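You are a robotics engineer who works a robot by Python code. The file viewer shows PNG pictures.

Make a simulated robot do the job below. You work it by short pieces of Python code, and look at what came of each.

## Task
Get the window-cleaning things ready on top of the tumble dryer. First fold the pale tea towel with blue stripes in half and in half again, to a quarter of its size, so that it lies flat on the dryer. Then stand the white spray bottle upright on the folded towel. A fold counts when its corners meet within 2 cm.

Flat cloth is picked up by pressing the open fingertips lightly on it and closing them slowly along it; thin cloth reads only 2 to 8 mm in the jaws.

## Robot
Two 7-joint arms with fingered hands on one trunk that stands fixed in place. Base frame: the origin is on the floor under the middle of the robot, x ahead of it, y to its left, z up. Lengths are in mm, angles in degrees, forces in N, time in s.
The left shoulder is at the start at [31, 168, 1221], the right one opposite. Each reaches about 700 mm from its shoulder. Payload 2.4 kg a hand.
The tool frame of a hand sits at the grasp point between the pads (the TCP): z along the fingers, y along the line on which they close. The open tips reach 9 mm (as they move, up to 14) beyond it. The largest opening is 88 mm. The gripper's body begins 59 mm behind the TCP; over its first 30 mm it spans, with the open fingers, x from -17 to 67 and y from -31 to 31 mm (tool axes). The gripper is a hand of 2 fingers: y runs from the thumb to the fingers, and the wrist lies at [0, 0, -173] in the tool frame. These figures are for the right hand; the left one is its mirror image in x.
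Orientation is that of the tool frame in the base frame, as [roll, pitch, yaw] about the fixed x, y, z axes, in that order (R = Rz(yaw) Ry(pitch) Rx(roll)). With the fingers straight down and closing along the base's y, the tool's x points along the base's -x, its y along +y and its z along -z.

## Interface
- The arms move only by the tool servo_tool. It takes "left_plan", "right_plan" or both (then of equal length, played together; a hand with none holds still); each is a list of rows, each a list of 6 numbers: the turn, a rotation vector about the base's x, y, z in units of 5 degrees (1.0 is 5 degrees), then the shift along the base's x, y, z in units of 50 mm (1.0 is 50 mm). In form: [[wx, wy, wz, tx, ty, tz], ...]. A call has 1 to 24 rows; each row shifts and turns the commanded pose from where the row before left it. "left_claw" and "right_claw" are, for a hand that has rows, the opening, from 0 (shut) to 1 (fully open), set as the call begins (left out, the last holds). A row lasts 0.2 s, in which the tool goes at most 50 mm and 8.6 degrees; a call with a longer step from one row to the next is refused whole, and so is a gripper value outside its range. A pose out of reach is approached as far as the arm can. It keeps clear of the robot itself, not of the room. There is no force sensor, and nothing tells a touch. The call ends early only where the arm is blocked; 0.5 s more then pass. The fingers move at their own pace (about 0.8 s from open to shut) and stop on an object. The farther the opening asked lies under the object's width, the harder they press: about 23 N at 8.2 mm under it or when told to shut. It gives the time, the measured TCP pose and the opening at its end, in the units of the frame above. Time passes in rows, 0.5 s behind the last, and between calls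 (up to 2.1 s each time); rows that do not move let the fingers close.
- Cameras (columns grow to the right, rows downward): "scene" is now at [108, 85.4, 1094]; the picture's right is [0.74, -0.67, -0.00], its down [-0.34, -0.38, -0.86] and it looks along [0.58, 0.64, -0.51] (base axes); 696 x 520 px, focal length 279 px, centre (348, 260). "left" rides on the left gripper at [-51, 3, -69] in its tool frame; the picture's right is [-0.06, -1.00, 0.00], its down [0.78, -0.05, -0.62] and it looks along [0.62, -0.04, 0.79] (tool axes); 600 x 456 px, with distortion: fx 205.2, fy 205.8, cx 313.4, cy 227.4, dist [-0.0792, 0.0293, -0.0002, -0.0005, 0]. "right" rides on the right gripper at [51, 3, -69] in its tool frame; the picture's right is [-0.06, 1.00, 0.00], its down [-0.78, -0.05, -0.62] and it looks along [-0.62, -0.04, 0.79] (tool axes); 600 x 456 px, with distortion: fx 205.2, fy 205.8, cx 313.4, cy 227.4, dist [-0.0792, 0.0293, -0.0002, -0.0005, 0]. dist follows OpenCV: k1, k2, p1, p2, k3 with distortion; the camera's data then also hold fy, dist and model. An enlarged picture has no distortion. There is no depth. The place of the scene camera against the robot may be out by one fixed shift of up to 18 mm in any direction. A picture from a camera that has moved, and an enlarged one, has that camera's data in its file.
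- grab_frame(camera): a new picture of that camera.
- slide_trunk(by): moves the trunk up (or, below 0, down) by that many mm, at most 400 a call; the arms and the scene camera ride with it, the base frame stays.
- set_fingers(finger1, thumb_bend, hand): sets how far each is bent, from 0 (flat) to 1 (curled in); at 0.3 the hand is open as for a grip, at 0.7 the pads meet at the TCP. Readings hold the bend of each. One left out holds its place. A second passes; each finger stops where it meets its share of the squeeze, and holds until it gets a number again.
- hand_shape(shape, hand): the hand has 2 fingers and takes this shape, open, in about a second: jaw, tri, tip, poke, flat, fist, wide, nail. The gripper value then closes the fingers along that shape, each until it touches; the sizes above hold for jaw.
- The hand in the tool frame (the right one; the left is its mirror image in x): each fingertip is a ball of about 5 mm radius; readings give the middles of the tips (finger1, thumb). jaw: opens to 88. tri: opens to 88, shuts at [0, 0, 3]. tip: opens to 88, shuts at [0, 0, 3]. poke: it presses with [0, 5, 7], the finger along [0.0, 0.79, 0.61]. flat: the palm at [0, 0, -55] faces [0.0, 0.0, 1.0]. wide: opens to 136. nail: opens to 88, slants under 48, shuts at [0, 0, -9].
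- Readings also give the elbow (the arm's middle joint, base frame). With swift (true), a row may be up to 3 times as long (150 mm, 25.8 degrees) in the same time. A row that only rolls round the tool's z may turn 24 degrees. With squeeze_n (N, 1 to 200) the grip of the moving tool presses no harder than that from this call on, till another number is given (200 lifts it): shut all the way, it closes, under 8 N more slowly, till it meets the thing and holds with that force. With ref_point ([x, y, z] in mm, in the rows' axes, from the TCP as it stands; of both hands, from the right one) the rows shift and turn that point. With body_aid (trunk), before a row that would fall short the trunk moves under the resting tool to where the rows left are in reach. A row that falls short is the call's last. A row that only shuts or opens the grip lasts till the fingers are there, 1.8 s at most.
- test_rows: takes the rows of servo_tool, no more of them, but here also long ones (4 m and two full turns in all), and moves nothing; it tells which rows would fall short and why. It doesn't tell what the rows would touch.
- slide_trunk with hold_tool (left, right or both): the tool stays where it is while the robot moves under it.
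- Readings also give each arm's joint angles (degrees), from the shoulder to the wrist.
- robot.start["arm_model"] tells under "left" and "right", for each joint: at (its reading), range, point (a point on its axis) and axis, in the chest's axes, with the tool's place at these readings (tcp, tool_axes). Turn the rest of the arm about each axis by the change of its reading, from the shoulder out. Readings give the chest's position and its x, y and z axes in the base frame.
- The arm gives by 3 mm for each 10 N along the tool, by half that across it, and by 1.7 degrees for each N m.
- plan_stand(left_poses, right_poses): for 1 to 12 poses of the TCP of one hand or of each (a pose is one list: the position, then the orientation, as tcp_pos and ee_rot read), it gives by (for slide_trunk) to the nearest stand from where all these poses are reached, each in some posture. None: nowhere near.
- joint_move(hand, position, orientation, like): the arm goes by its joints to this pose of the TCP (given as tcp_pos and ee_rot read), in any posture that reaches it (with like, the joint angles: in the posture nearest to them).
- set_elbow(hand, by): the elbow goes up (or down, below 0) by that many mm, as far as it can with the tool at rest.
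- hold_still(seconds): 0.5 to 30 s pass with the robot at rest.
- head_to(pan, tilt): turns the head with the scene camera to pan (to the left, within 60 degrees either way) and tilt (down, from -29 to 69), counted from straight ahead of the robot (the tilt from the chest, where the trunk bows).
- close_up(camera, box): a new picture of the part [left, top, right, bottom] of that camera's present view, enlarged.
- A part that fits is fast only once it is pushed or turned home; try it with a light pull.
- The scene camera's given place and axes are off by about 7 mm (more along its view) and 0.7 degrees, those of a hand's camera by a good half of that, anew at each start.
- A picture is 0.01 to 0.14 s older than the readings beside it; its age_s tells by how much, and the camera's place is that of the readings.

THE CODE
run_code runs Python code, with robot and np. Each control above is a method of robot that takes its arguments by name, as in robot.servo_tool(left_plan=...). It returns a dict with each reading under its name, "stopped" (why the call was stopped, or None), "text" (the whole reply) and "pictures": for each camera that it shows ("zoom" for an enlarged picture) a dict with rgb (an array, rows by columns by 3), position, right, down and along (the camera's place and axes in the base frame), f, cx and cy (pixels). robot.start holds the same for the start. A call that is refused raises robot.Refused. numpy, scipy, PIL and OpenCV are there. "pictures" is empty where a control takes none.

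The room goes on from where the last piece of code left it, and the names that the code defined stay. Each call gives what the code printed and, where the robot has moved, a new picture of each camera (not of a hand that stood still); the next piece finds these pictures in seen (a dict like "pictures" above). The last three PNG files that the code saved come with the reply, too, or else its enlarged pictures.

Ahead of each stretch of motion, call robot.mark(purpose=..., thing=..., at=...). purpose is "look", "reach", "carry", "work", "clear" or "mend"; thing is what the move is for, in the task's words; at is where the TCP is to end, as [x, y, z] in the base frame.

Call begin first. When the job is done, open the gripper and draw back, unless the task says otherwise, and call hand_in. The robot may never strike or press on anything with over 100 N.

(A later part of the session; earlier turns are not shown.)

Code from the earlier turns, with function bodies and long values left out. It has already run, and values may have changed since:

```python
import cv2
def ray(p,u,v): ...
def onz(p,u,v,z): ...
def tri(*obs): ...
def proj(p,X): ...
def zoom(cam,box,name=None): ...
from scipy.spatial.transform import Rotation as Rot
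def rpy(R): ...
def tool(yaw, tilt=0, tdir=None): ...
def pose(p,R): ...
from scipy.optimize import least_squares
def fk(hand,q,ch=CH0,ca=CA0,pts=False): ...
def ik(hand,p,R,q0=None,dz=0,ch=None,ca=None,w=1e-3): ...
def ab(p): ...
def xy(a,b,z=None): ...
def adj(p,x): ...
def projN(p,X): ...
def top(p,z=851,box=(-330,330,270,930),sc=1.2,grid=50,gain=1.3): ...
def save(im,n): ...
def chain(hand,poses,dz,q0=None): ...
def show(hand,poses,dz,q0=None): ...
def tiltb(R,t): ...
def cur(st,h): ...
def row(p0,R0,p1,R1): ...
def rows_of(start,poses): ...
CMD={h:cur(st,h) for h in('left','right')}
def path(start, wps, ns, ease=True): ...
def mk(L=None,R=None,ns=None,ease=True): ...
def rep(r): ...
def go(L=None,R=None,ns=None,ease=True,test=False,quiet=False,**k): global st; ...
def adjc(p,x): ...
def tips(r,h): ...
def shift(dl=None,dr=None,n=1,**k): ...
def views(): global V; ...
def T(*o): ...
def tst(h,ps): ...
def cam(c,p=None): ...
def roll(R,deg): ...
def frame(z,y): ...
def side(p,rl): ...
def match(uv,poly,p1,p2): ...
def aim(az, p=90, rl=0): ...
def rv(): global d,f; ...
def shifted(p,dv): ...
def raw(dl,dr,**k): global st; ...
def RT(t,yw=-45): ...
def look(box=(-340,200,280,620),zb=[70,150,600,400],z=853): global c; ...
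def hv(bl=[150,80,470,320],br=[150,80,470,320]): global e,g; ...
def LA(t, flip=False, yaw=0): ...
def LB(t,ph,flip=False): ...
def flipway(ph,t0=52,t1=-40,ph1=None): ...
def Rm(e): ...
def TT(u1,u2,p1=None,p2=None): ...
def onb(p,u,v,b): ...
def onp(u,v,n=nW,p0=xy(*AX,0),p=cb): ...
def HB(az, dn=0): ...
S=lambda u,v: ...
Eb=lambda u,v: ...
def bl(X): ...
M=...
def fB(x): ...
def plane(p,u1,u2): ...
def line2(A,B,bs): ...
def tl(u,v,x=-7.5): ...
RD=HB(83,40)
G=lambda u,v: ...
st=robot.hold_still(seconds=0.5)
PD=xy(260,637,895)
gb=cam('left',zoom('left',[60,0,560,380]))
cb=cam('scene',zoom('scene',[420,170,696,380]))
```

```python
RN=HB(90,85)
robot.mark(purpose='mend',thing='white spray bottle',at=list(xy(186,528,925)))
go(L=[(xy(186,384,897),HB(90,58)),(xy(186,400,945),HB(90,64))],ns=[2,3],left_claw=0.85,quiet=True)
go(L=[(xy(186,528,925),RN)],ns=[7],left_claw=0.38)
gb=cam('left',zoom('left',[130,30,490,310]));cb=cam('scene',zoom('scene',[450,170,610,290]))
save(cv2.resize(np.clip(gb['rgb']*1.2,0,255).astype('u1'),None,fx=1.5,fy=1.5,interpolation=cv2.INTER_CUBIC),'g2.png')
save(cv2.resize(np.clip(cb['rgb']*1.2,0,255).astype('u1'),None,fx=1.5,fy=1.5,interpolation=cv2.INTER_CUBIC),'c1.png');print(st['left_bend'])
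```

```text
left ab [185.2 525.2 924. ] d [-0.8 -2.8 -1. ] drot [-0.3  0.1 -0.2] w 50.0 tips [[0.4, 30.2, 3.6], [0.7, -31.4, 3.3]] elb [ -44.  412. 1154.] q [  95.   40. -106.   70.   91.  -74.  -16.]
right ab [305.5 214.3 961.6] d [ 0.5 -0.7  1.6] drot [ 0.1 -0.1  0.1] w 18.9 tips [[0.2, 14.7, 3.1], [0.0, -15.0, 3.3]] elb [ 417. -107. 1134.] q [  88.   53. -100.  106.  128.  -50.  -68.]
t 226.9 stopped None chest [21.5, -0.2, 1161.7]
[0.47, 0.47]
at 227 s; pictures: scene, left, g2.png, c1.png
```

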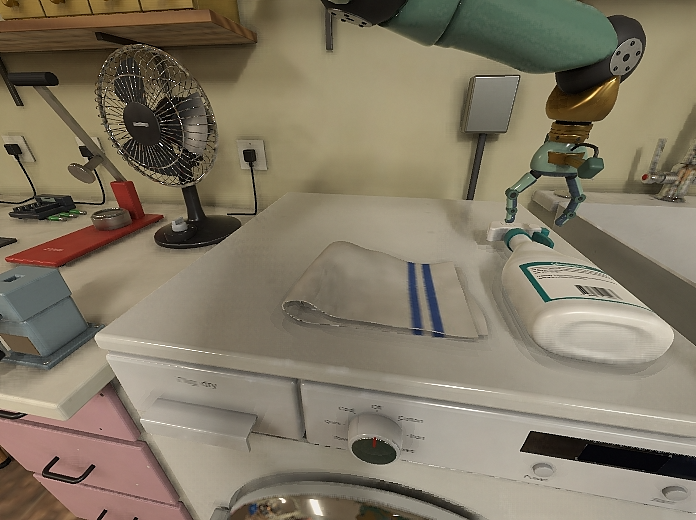

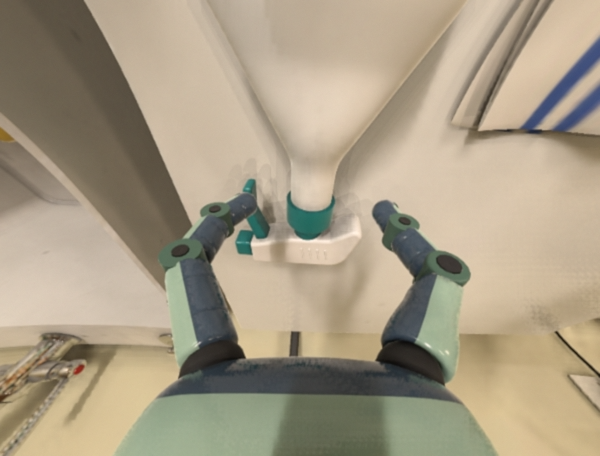

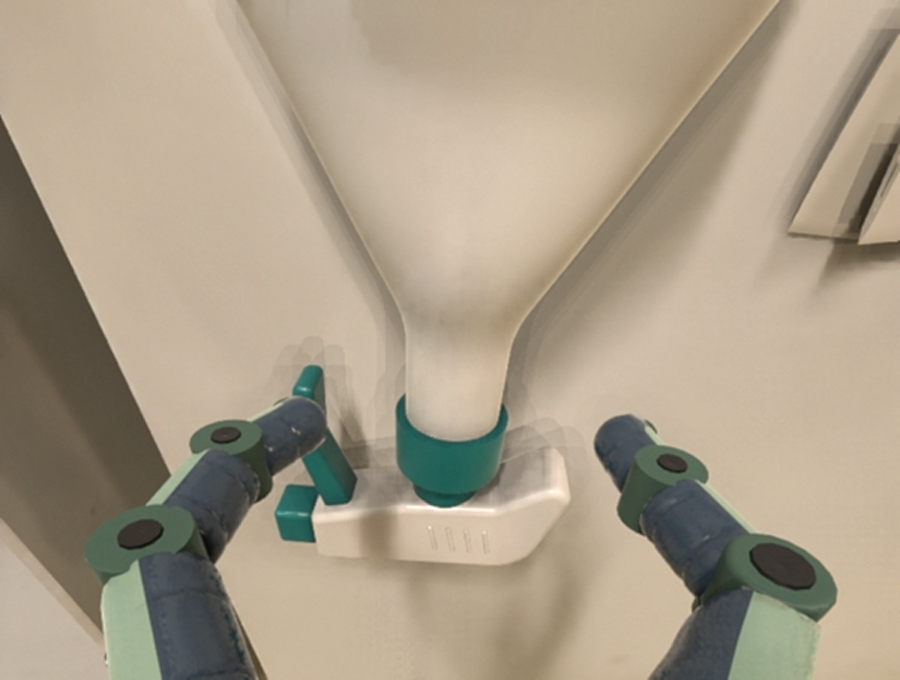

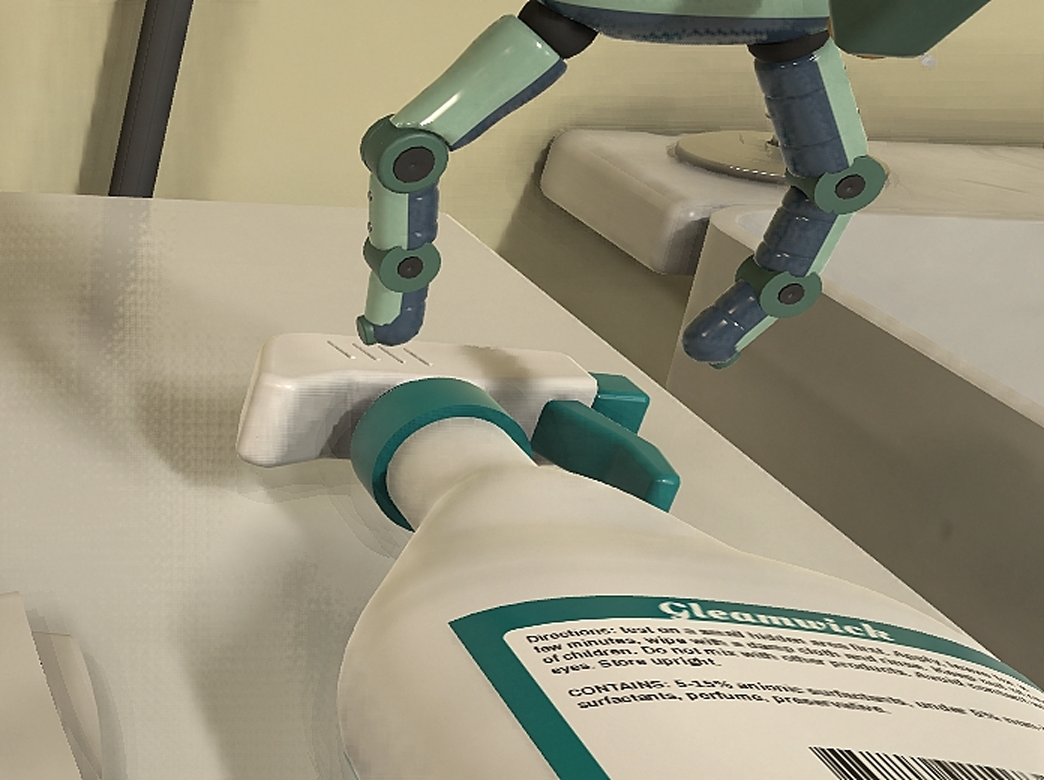

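```python
Xc,er=T(S(454,472),G(452.5,412));print('collar bottom',Xc,er)
Xt,er=T(S(668,490),G(313,370));print('trigger tip',Xt,er)
print('back tip',T(S(262,378),G(565,492)))
d1=ray(gb,397/1.5,410/1.5)[1];d2=ray(gb,508/1.5,416/1.5)[1];d1/=np.linalg.norm(d1);d2/=np.linalg.norm(d2)
dm=(d1+d2)/np.linalg.norm(d1+d2);print('by width',ab(gb['position']+16.2/np.sin(np.arccos(d1@d2)/2)*dm))
for l,r_ in [((406,400),(501,405)),((406,350),(510,355)),((403,315),(524,318)),((380,265),(570,268)),((310,140),(680,125)),((245,10),(770,10))]:
    A,B=ab(onz(gb,l[0]/1.5,l[1]/1.5,Xc[2]+2)),ab(onz(gb,r_[0]/1.5,r_[1]/1.5,Xc[2]+2));print(((A+B)/2).round(1),round(np.linalg.norm(A-B),1))
```

```text
collar bottom [185.1 551.8 875.3] [0.7, 0.7]
trigger tip [222.5 536.6 880.9] [1.1, 1.1]
back tip (array([147.3, 574.4, 885.8]), [1.9, 1.9])
by width [185.7 549.9 877.7]
[185.5 546.5 877.3] 27.5
[185.1 530.6 877.3] 27.7
[184.4 520.5 877.3] 30.5
[182.5 508.2 877.3] 44.6
[181.  482.6 877.3] 73.0
[180.5 465.3 877.3] 90.6
at 227 s; pictures: none, as the robot has not moved
```

```python
PN=xy(185,527.5,864)
robot.mark(purpose='reach',thing='white spray bottle',at=list(PN))
go(L=[(PN,RN)],ns=[6],quiet=True)
go(L=[(PN,RN)],ns=[6],left_claw=0,squeeze_n=23)
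def lookb(bl=[150,60,470,330],bs=[450,170,610,290]):
    global gb,cb
    gb=cam('left',zoom('left',bl));cb=cam('scene',zoom('scene',bs))
    save(cv2.resize(np.clip(gb['rgb']*1.2,0,255).astype('u1'),None,fx=1.3,fy=1.3,interpolation=cv2.INTER_CUBIC),'g2.png')
    save(cv2.resize(np.clip(cb['rgb']*1.2,0,255).astype('u1'),None,fx=1.3,fy=1.3,interpolation=cv2.INTER_CUBIC),'c1.png');print(st['left_bend'])
lookb()
```

```text
left ab [185.  523.6 864.2] d [ 0.  -3.9  0.2] drot [-0.2  0.1 -0.2] w 9.2 tips [[1.4, 2.0, -1.0], [0.4, -4.5, -0.4]] elb [ -32.  408. 1123.] q [  87.   37. -106.   64.   89.  -68.  -17.]
right ab [305.5 214.5 961.6] d [ 0.5 -0.5  1.6] drot [ 0.1 -0.1  0.1] w 18.9 tips [[0.2, 14.7, 3.1], [0.0, -15.0, 3.3]] elb [ 417. -107. 1134.] q [  88.   53. -100.  106.  128.  -50.  -68.]
t 232.1 stopped None chest [22.0, 0.1, 1161.7]
[0.74, 0.67]
at 232 s; pictures: scene, left, g2.png, c1.png
```

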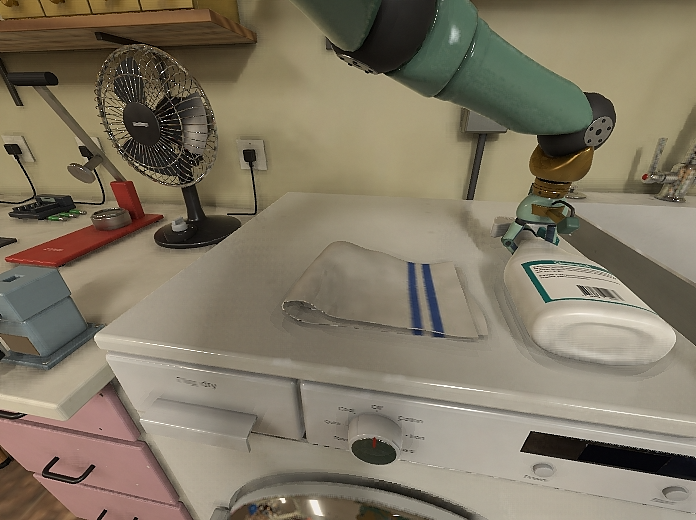

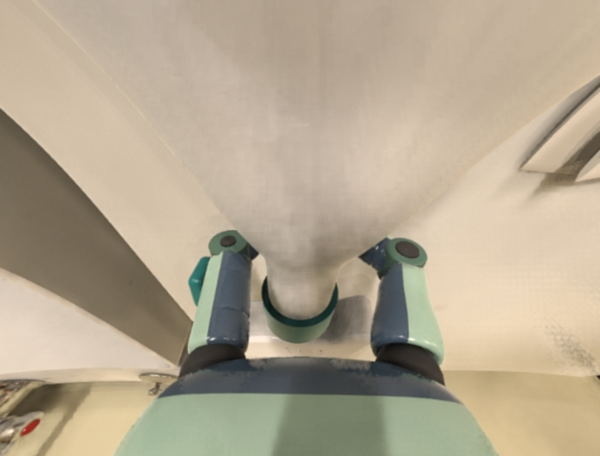

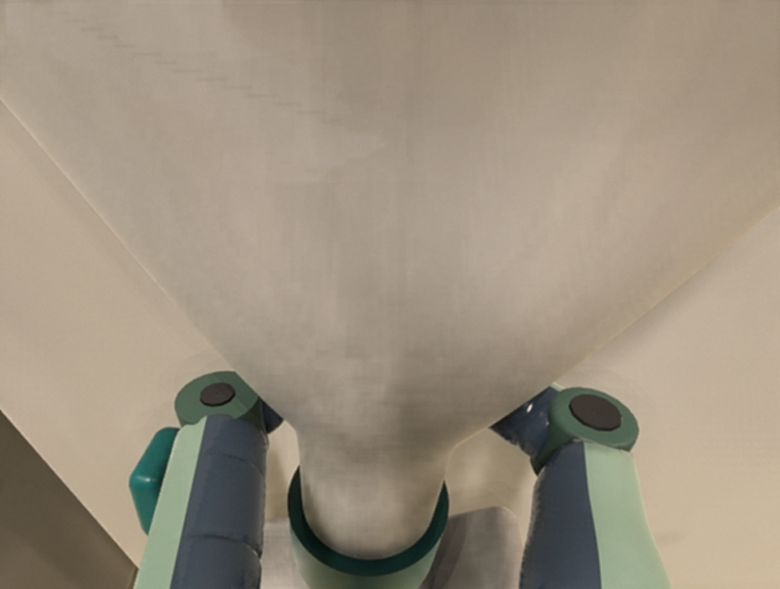

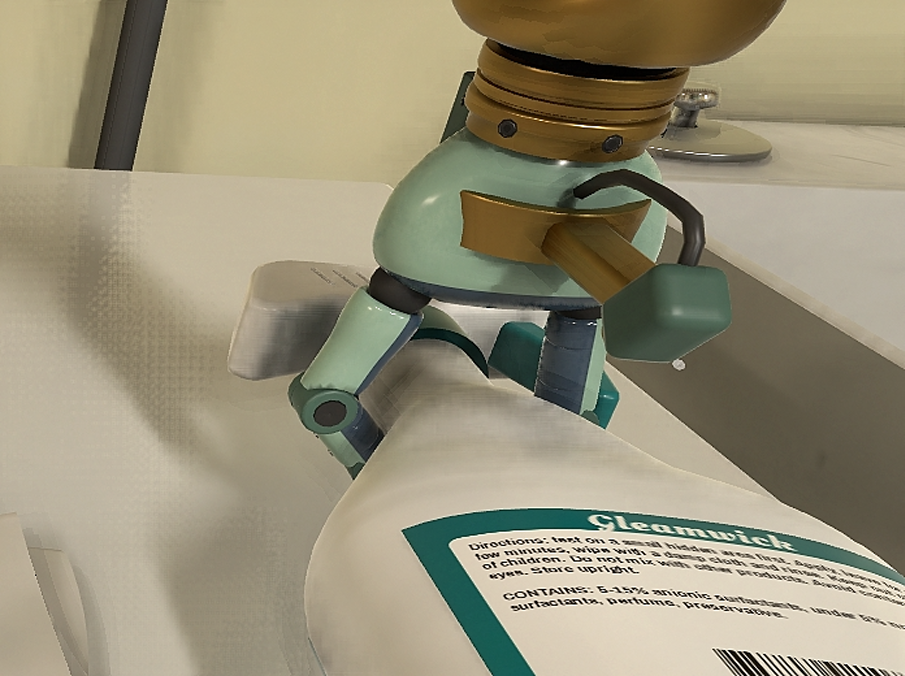

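```python
robot.mark(purpose='carry',thing='white spray bottle',at=list(xy(185,524,897)))
go(L=[(xy(185,524,897),RN)],ns=[4])
st=robot.set_fingers(finger1=1.0,thumb_bend=1.0,hand='left');rep(st)
lookb()
```

```text
left ab [184.9 521.2 897.6] d [-0.1 -2.8  0.6] drot [-0.2  0.1 -0.2] w 9.2 tips [[1.4, 2.0, -1.0], [-0.3, -3.9, -0.7]] elb [ -42.  414. 1146.] q [  91.   40. -106.   69.   90.  -71.  -15.]
right ab [305.5 214.5 961.6] d [ 0.5 -0.5  1.6] drot [ 0.1 -0.1  0.1] w 18.9 tips [[0.2, 14.7, 3.1], [0.0, -15.0, 3.3]] elb [ 415. -106. 1140.] q [  88.   53. -100.  106.  128.  -50.  -69.]
t 233.8 stopped None chest [22.1, 0.5, 1162.5]
left ab [184.9 521.1 897.7] d [-0.1 -2.9  0.7] drot [-0.2  0.1 -0.2] w 0.1 tips [[-0.1, 4.5, -3.4], [-0.2, -2.5, 1.1]] elb [ -42.  414. 1146.] q [  91.   40. -106.   69.   90.  -71.  -15.]
right ab [305.5 214.5 961.6] d [ 0.5 -0.5  1.6] drot [ 0.1 -0.1  0.1] w 18.9 tips [[0.2, 14.7, 3.1], [0.0, -15.0, 3.3]] elb [ 415. -106. 1140.] q [  88.   53. -100.  106.  128.  -50.  -69.]
t 234.7 stopped None chest [22.1, 0.5, 1162.5]
[0.73, 0.73]
at 235 s; pictures: scene, left, g2.png, c1.png
```

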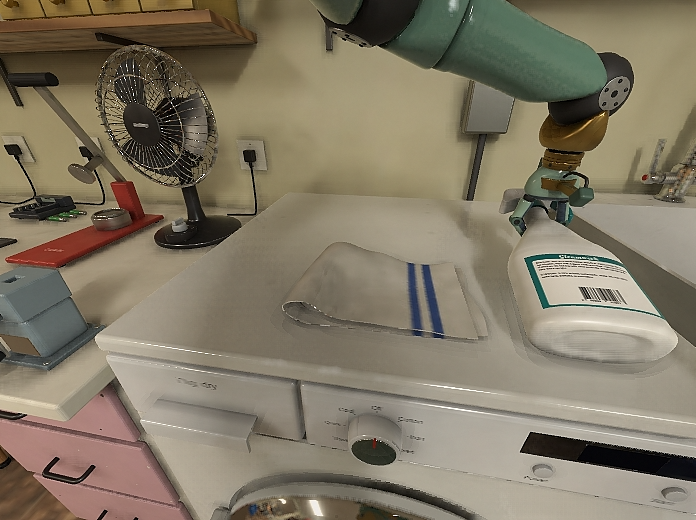

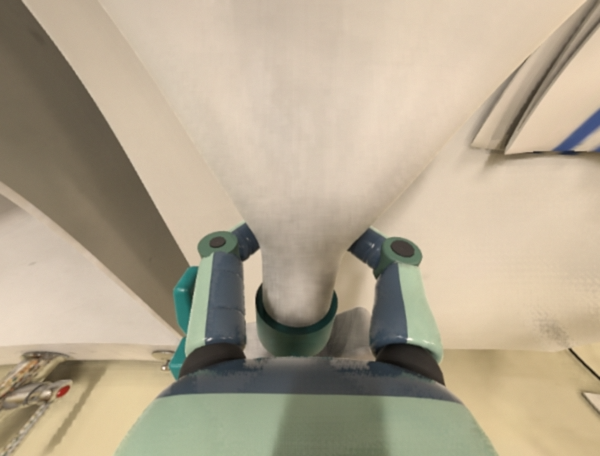

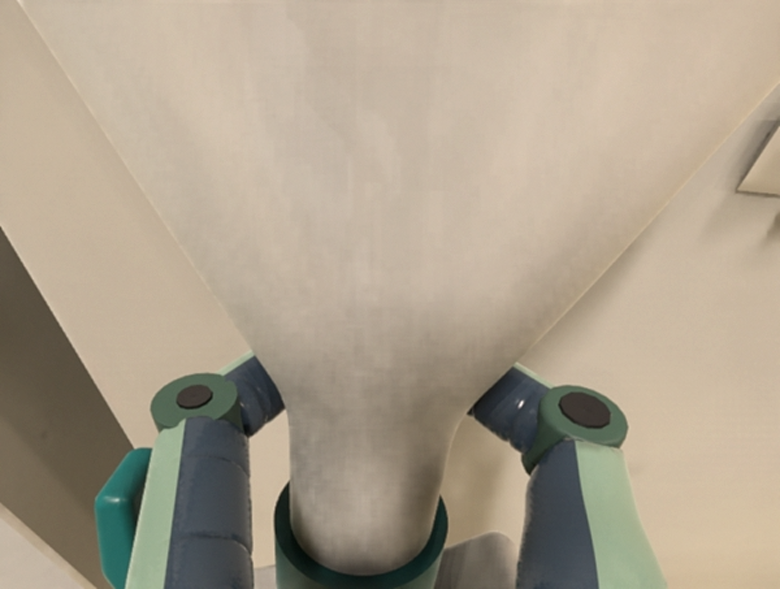

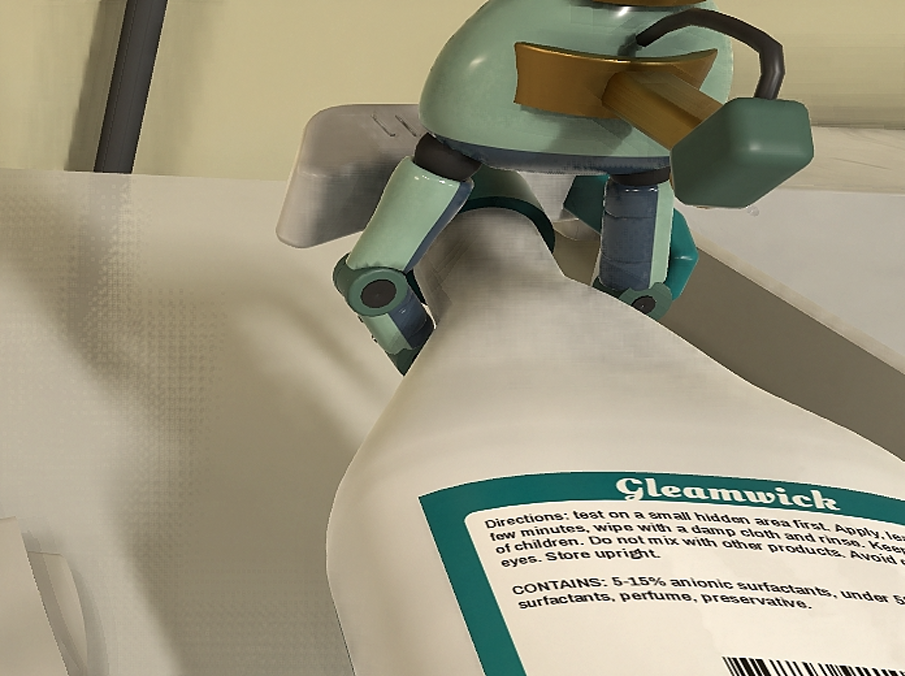

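```python
robot.mark(purpose='mend',thing='white spray bottle',at=list(xy(185,524,897)))
st=robot.set_fingers(thumb_bend=0.6,hand='left');print(st['left_bend'],st['left_fingertips'])
st=robot.set_fingers(finger1=1.0,hand='left');rep(st)
lookb()
```

```text
[0.68, 0.55] [[0.1, 10.2, 0.6], [-0.3, -21.8, 2.5]]
left ab [185.2 520.9 897.9] d [ 0.2 -3.1  0.9] drot [-0.2  0.1 -0.2] w 14.7 tips [[1.0, 6.6, 0.8], [-0.6, -23.6, 3.6]] elb [ -42.  414. 1146.] q [  91.   40. -106.   69.   90.  -71.  -15.]
right ab [305.5 214.4 961.6] d [ 0.5 -0.6  1.6] drot [ 0.1 -0.1  0.1] w 18.9 tips [[0.2, 14.7, 3.1], [0.0, -15.0, 3.3]] elb [ 415. -106. 1140.] q [  88.   53. -100.  106.  128.  -50.  -69.]
t 236.7 stopped None chest [22.0, 0.4, 1162.5]
[0.7, 0.54]
at 237 s; pictures: scene, left, g2.png, c1.png
```

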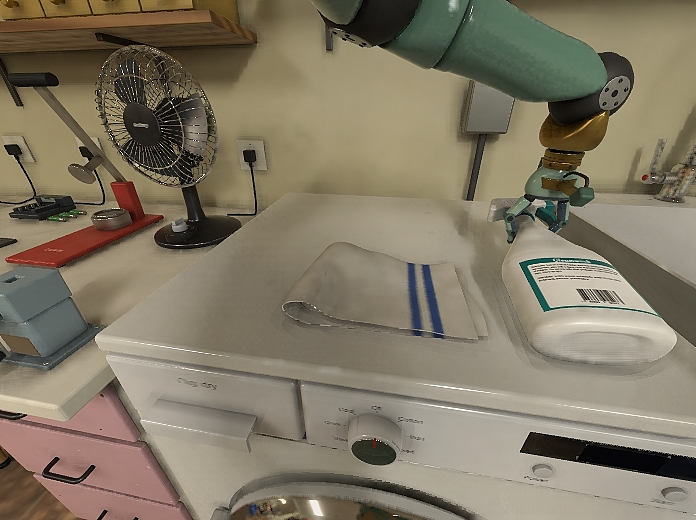

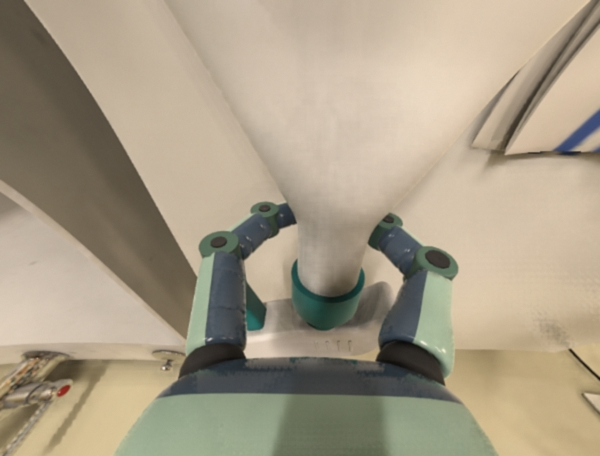

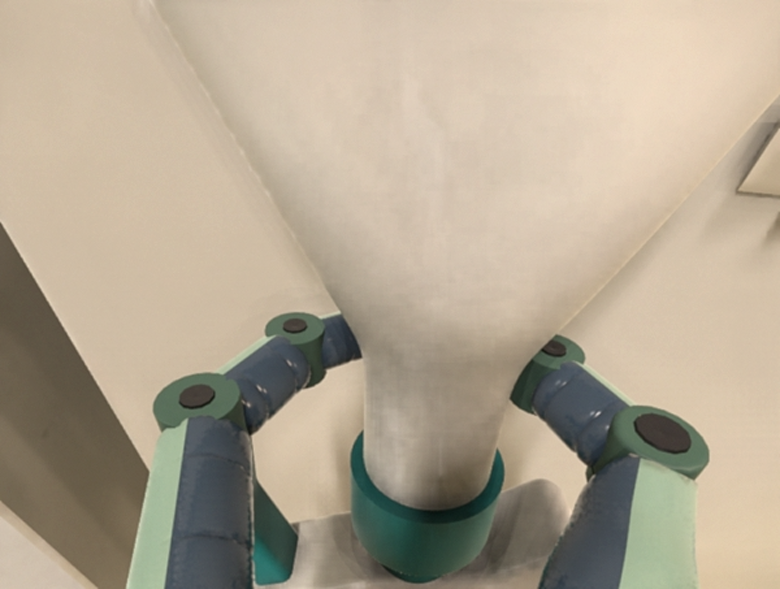

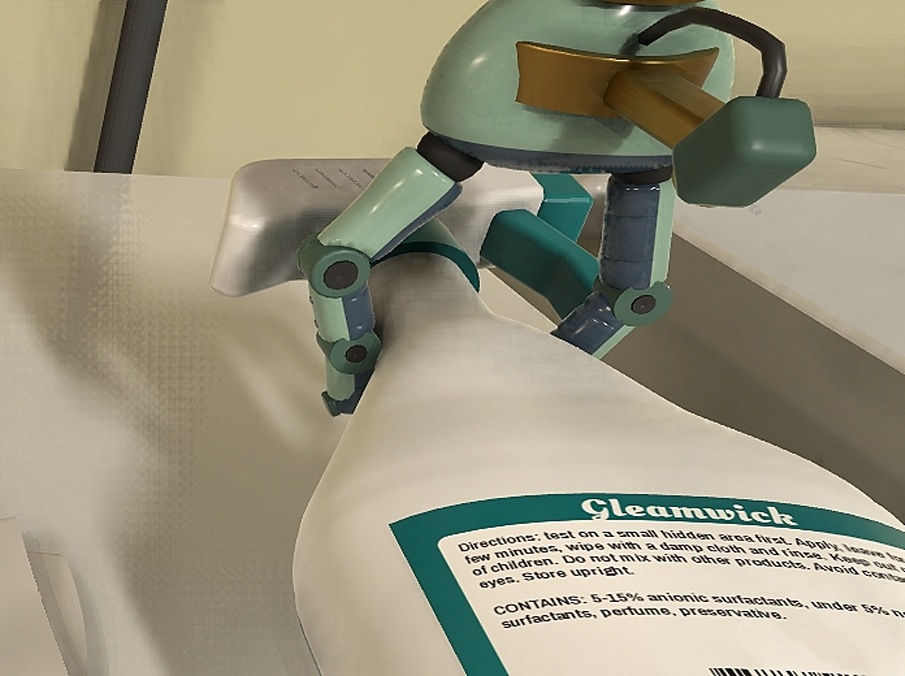

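```python
lookb()
```

```text
[0.7, 0.54]
at 237 s; pictures: g2.png, c1.png
```

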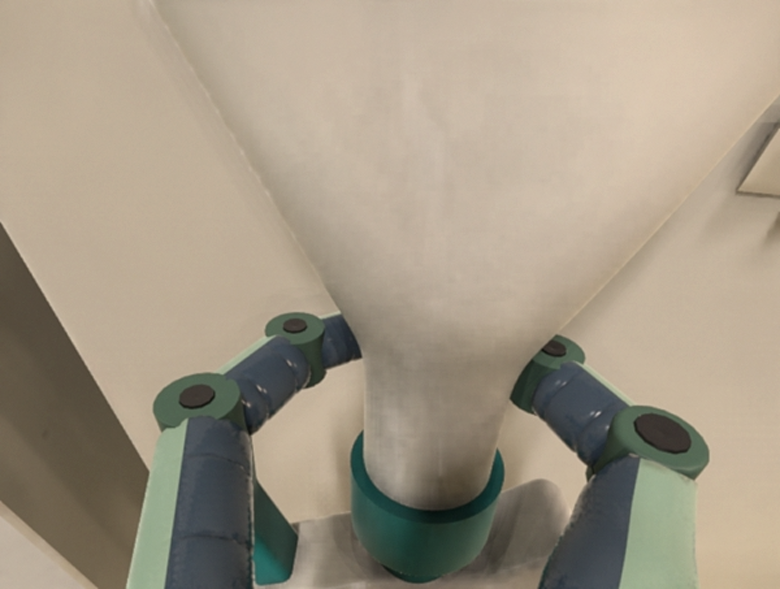

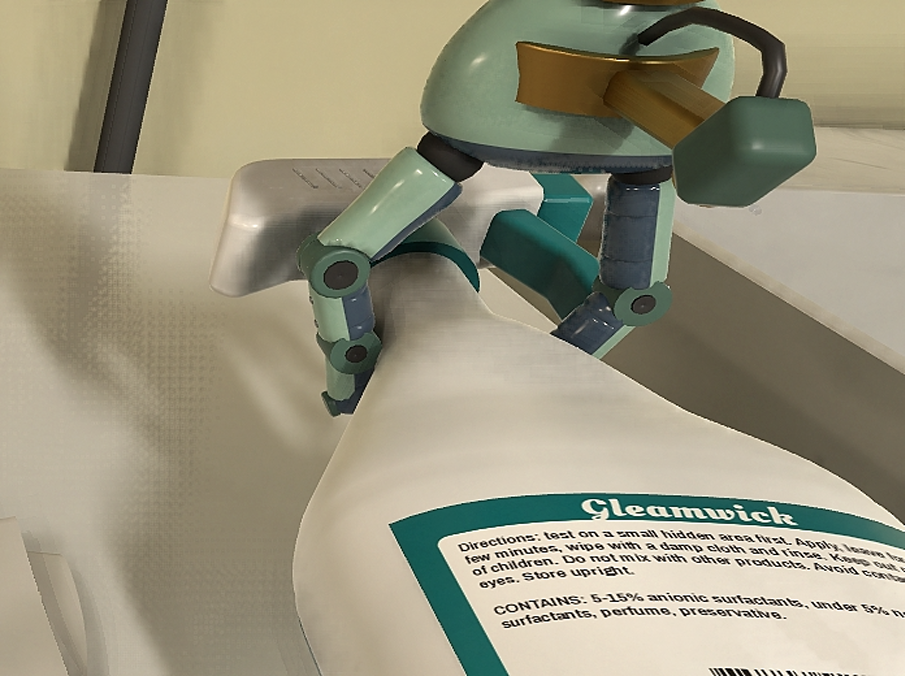

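```python
def NK(a,b,z,az,dn):
    R_=HB(az,dn);return (xy(a,b+3,z)+11*(R_@[0,0,1])+8*(R_@[0,1,0]),R_)
up=[NK(176,533,962,90,66),NK(174,525,999,90,48),NK(172,492,1020,88,32),NK(168,450,1031,82,14),NK(160,445,1078,66,8)]
fin=[NK(90,450,1088,35,8),NK(0,432,1088,15,8),NK(0,432,1050,15,8)]
ps=path(CMD['left'],up+fin,[2,2,2,2,2,3,3,1],False);print(tst('left',ps));show('left',ps,-58,np.array(st['left_joint angles']))
robot.mark(purpose='carry',thing='white spray bottle',at=list(up[1][0]))
go(L=up[:2],ns=[6,6])
lookb(bs=[430,110,696,380])
```

```text
every row is in reach
l [184. 536. 927.] err 0.0 d 455 elb [ -42.  407. 1160.] q [  94.   39. -109.   71.   82.  -71.  -10.]
l [184. 540. 952.] err 0.0 d 436 elb [ -51.  408. 1175.] q [  98.   41. -111.   79.   73.  -72.   -1.]
l [183. 539. 973.] err 0.0 d 416 elb [ -56.  408. 1186.] q [ 102.   42. -113.   87.   64.  -75.    7.]
l [182. 535. 991.] err 0.0 d 397 elb [ -58.  408. 1193.] q [ 104.   42. -115.   93.   55.  -79.   15.]
l [ 181.  523. 1004.] err 0.0 d 375 elb [ -58.  407. 1197.] q [ 105.   42. -117.  101.   47.  -84.   21.]
l [ 180.  504. 1014.] err 0.0 d 352 elb [ -53.  406. 1200.] q [ 106.   40. -119.  107.   40.  -91.   28.]
l [ 180.  480. 1021.] err 0.0 d 327 elb [ -44.  405. 1199.] q [ 106.   38. -122.  115.   31.  -99.   34.]
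l [ 177.  462. 1028.] err 0.0 d 309 elb [ -35.  403. 1197.] q [ 105.   36. -126.  120.   22. -106.   38.]
l [ 175.  458. 1054.] err 0.0 d 283 elb [ -59.  405. 1214.] q [ 111.   41. -130.  127.   16. -103.   35.]
l [ 172.  455. 1076.] err 0.0 d 261 elb [ -88.  405. 1226.] q [ 116.   46. -133.  132.    8.  -97.   31.]
l [ 158.  453. 1082.] err 0.0 d 239 elb [-142.  401. 1223.] q [ 122.   57. -139.  138.   -2.  -83.   27.]
l [ 131.  454. 1085.] err 0.0 d 226 elb [-221.  380. 1193.] q [ 128.   75. -144.  141.  -10.  -63.   17.]
l [ 104.  453. 1086.] err 0.0 d 228 elb [-285.  335. 1141.] q [ 126.   96. -137.  140.   -6.  -36.   -1.]
l [  69.  445. 1086.] err 0.0 d 230 elb [-321.  290. 1130.] q [ 111.  108. -119.  140.    4.  -18.  -15.]
l [  30.  435. 1086.] err 0.0 d 240 elb [-345.  251. 1152.] q [  95.  117. -105.  138.    3.    1.  -14.]
l [  13.  430. 1086.] err 0.0 d 257 elb [-350.  239. 1162.] q [  90.  119. -101.  133.    1.   16.  -12.]
l [  13.  430. 1048.] err 0.0 d 267 elb [-348.  241. 1138.] q [  99.  119. -117.  131.    2.   16.  -21.]
left ab [182.4 532.2 990.3] d [ 0.4 -3.1 -0.5] drot [-0.4 -0.1 -0.1] w 14.1 tips [[-0.5, 5.3, 1.1], [-0.6, -23.6, 3.6]] elb [ -63.  413. 1195.] q [ 106.   43. -116.   98.   54.  -80.   17.]
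right ab [305.6 214.4 961.6] d [ 0.6 -0.6  1.6] drot [ 0.1 -0.1  0.1] w 18.9 tips [[0.2, 14.7, 3.1], [0.0, -15.0, 3.3]] elb [ 414. -106. 1138.] q [  88.   53. -100.  105.  128.  -50.  -69.]
t 239.6 stopped None chest [21.7, -0.4, 1163.6]
[0.7, 0.54]
at 240 s; pictures: scene, left, g2.png, c1.png
```

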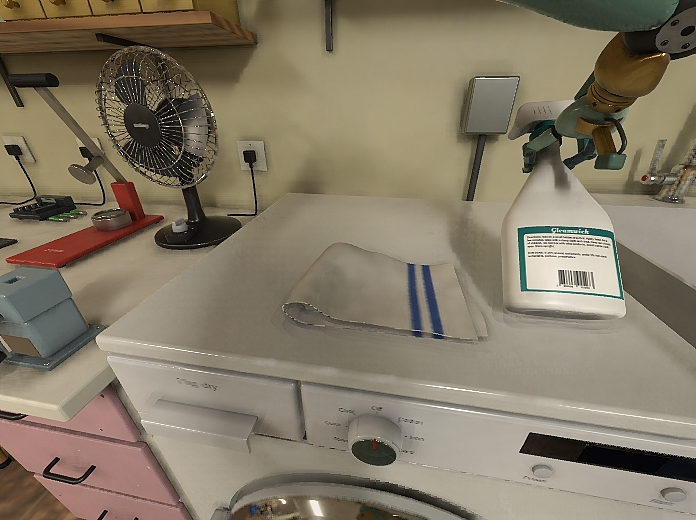

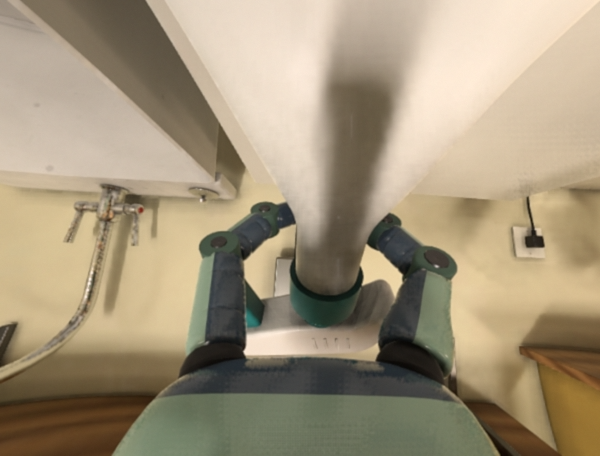

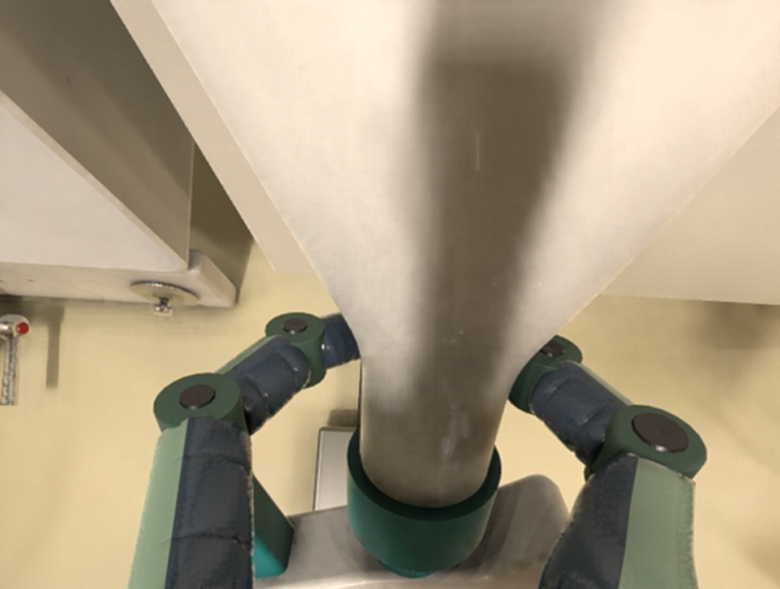

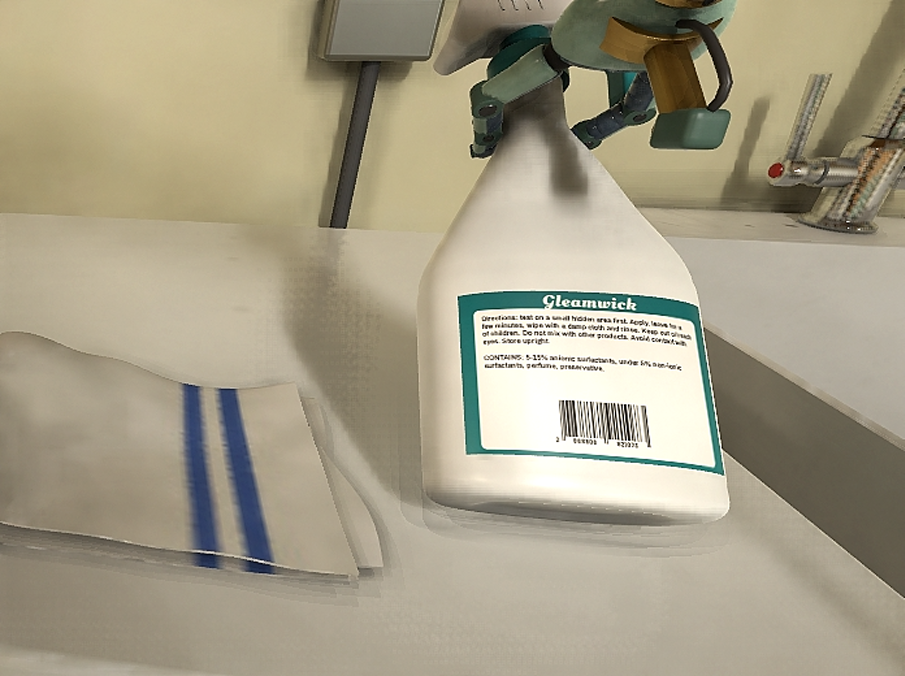

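```python
M.update(BL=np.array([-45.3,-18.5,18.4]),BR=np.array([44.8,-19.5,18.4]),TL=np.array([-45.8,-18.5,87.5]),TR=np.array([45.3,-19.5,87.5]),bar=np.array([-0.2,-26.4,32.4]))
def fitB(obs,x0):
    def f(x):
        Rb=Rot.from_rotvec(x[3:]).as_matrix();r=[]
        for nme,p,u,v in obs:
            X=xy(*(x[:3]+Rb@M[nme]));o,d=ray(p,u,v);d=d/np.linalg.norm(d);r+=list(np.cross(X-o,d))
        return np.array(r)
    r=least_squares(f,x0);Rb=Rot.from_rotvec(r.x[3:]).as_matrix()
    print('base',r.x[:3].round(1),'axis',(Rb[:,2]*100).round(1)/100,'tilt',round(np.degrees(np.arccos(Rb[2,2])),1),'label az',round(np.degrees(np.arctan2(Rb[1,0],Rb[0,0])),1),'res',np.linalg.norm(r.fun.reshape(-1,3),axis=1).round(1))
    return r.x[:3],Rb
k=1/1.3
PB,RBo=fitB([('TL',cb,457*k,294*k),('TR',cb,697*k,306*k),('BL',cb,467*k,454*k),('BR',cb,724*k,474*k),('bar',cb,603*k,421*k),('col',gb,424*k,478*k)],np.r_[180,400,870,-0.7,0,0])
p_,R_=cur(st,'left')
for h in (170,177,185,206): print(h,(PB+RBo@[0,0,h]).round(),(R_.T@(xy(*(PB+RBo@[0,0,h]))-p_)).round(1))
print('edge',PB+RBo@[0,24,2])
```

```text
base [175.4 397.6 865.6] axis [-0.   0.7  0.7] tilt 42.5 label az -0.7 res [1.1 1.7 0.7 0.9 1.7 1. ]
170 [175. 512. 991.] [-14.3  -7.5 -13.7]
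177 [175. 517. 996.] [ -7.3  -7.5 -14.4]
185 [ 175.  523. 1002.] [  0.6  -7.5 -15.2]
206 [ 175.  537. 1017.] [ 21.5  -7.5 -17.2]
edge [175.8 416.6 850.9]
at 240 s; pictures: none, as the robot has not moved
```

```python
def NK(a,b,z,az,dn):
    R_=HB(az,dn);return (xy(a,b+3,z)+14*(R_@[0,0,1])+7.5*(R_@[0,1,0]),R_)
up=[NK(174,500,1023,89,32),NK(172,468,1034,86,16),NK(168,452,1044,78,6)]
robot.mark(purpose='carry',thing='white spray bottle',at=list(up[2][0]))
go(L=up,ns=[5,5,5])
lookb(bs=[430,20,696,350])
```

```text
left ab [ 178.1  463.6 1041.9] d [-0.1 -3.4 -0.6] drot [-0.2 -0.  -0.1] w 0.0 tips [[0.3, -17.0, -10.1], [0.8, -20.7, 3.2]] elb [ -29.  405. 1208.] q [ 110.   35. -133.  124.   14. -110.   41.]
right ab [305.8 213.8 961.3] d [ 0.8 -1.2  1.3] drot [ 0.1 -0.1  0.1] w 18.9 tips [[0.2, 14.7, 3.1], [0.0, -15.0, 3.3]] elb [ 413. -103. 1137.] q [  88.   53. -100.  105.  128.  -50.  -69.]
t 243.2 stopped None chest [21.5, -0.1, 1165.1]
[0.87, 0.57]
at 243 s; pictures: scene, left, g2.png, c1.png
```

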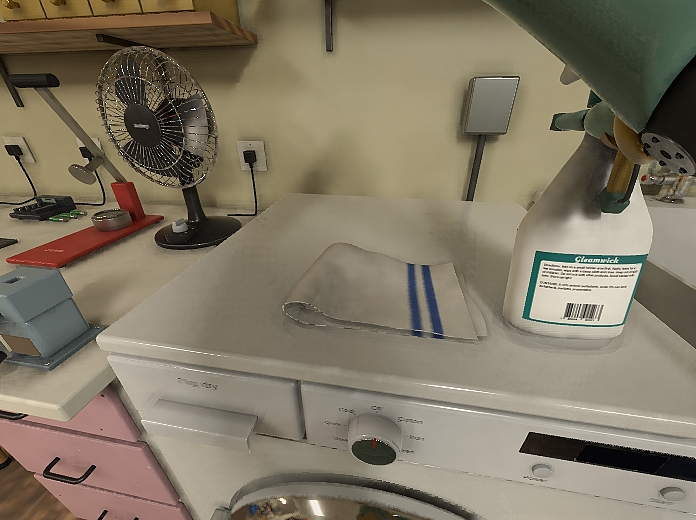

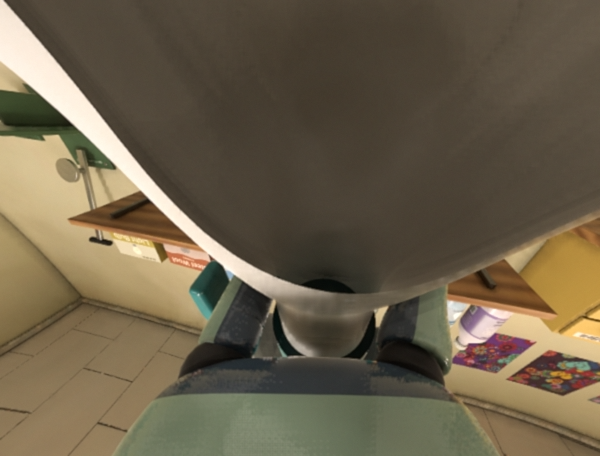

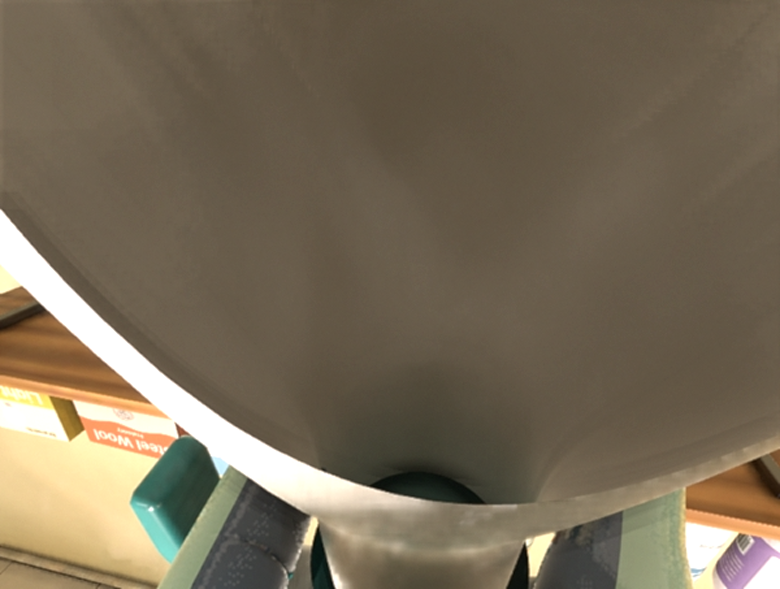

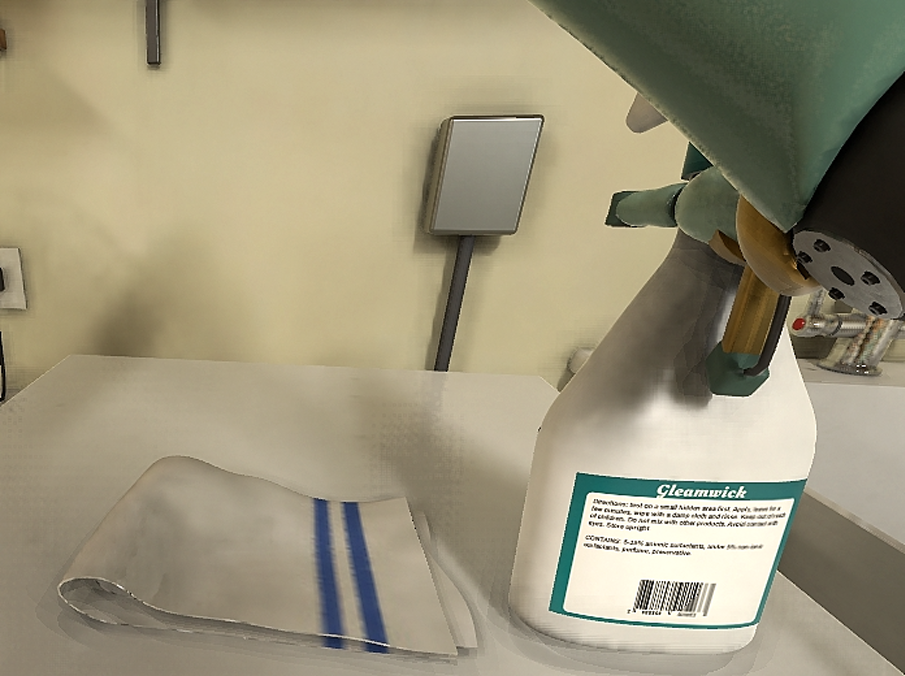

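```python
cb=cam('scene',zoom('scene',[490,230,670,360]))
eb=cam('right',zoom('right',[280,130,560,400]))
save(np.clip(cb['rgb']*1.2,0,255).astype('u1'),'c1.png')
save(cv2.resize(np.clip(eb['rgb']*1.3,0,255).astype('u1'),None,fx=1.5,fy=1.5,interpolation=cv2.INTER_CUBIC),'e2.png')
```

```text
at 243 s; pictures: c1.png, e2.png
```

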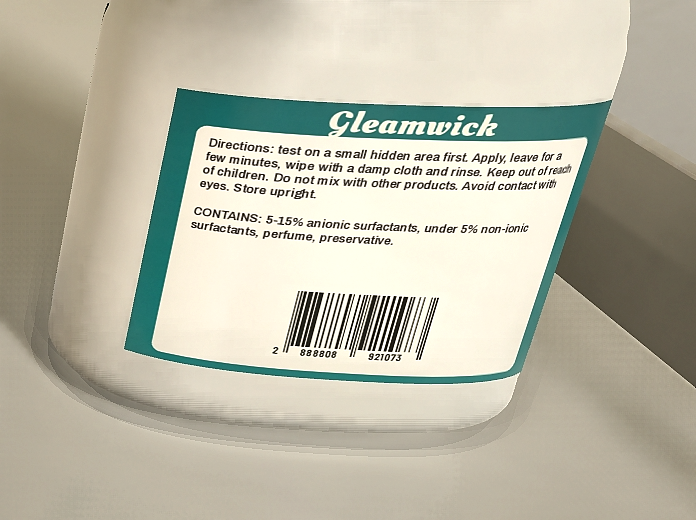

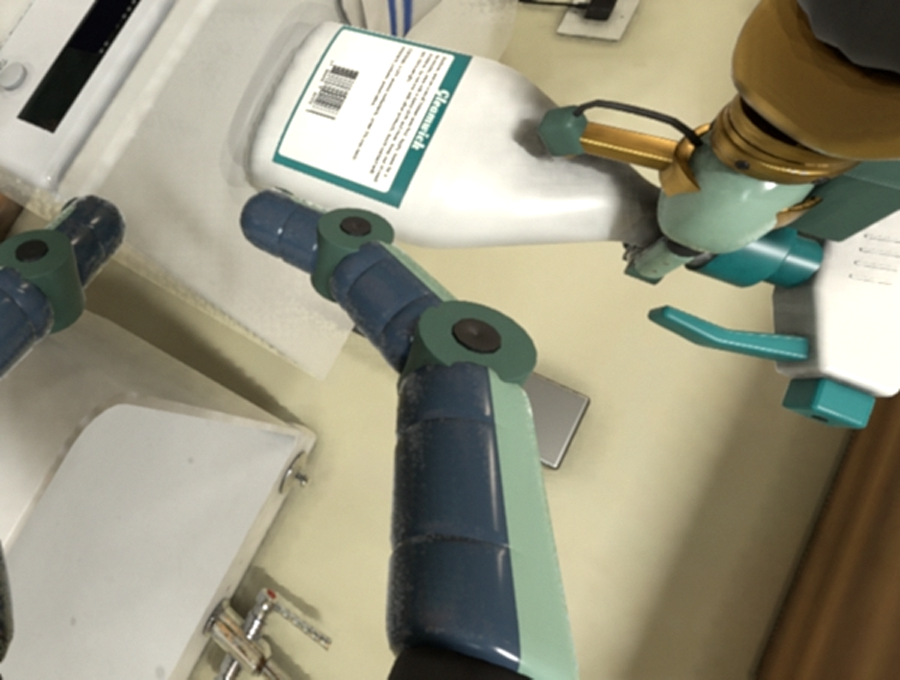

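```python
k=1/1.5
PB,RBo=fitB([('TL',cb,177,88),('TR',cb,612,100),('BL',cb,125,349),('BR',cb,521,373),('bar',cb,360,322),('TL',eb,472*k,56*k),('TR',eb,399*k,208*k),('BL',eb,342*k,26*k),('BR',eb,273*k,161*k),('bar',eb,333*k,89*k)],np.r_[170,420,850,0,0,0])
PB,RBo=fitB([('TL',cb,177,88),('TR',cb,612,100),('BL',cb,125,349),('BR',cb,521,373),('bar',cb,360,322)],np.r_[170,420,850,0,0,0])
p_,R_=cur(st,'left')
for h in (0,135,190,206): print(h,(PB+RBo@[0,0,h]).round(),(R_.T@(xy(*(PB+RBo@[0,0,h]))-p_)).round(1))
```

```text
base [174.5 391.2 853.4] axis [-0.   0.2  1. ] tilt 11.3 label az 2.3 res [0.4 0.8 0.5 1.2 1.  0.6 1.1 0.9 0.8 1.2]
base [173.5 390.3 853.2] axis [-0.   0.2  1. ] tilt 11.8 label az 2.9 res [0.3 0.1 0.5 0.3 1.1]
0 [173. 390. 853.] [-195.4   10.3  -52.2]
135 [169. 417. 985.] [-61.3   0.4 -40.8]
190 [ 167.  429. 1039.] [ -6.6  -3.6 -36.2]
206 [ 166.  432. 1055.] [  9.3  -4.8 -34.8]
at 243 s; pictures: none, as the robot has not moved
```

```python
def NK(a,b,z,az,dn):
    R_=HB(az,dn);return (xy(a,b+3,z)+36*(R_@[0,0,1])+4*(R_@[0,1,0]),R_)
print(ab(CMD['left'][0]),ab(NK(167,429,1046,78,6)[0]))
up=[NK(166,424,1064,68,6)]
robot.mark(purpose='carry',thing='white spray bottle',at=list(xy(30,440,1060)))
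go(L=up,ns=[6])
cb=cam('scene',zoom('scene',[480,190,670,350]))
eb=cam('right',zoom('right',[280,130,560,400]))
save(np.clip(cb['rgb']*1.2,0,255).astype('u1'),'c1.png')
save(cv2.resize(np.clip(eb['rgb']*1.3,0,255).astype('u1'),None,fx=1.5,fy=1.5,interpolation=cv2.INTER_CUBIC),'e2.png');print(st['left_bend'])
```

```text
[ 178.2  467.1 1042.5] [ 178.4  466.2 1042.2]
left ab [ 183.8  456.7 1060.3] d [ 0.7 -2.   0.1] drot [-0.1  0.2 -0.1] w 0.6 tips [[0.2, -20.9, -9.9], [0.0, -25.5, 5.1]] elb [ -69.  411. 1203.] q [ 111.   44. -129.  131.    5. -103.   31.]
right ab [305.8 214.1 961.6] d [ 0.8 -0.9  1.6] drot [ 0.1 -0.1  0.1] w 18.9 tips [[0.2, 14.7, 3.1], [0.0, -15.0, 3.3]] elb [ 414. -105. 1134.] q [ 88.  54. -99. 106. 128. -50. -68.]
t 244.9 stopped None chest [21.7, 0.4, 1157.6]
[0.89, 0.42]
at 245 s; pictures: scene, left, c1.png, e2.png
```

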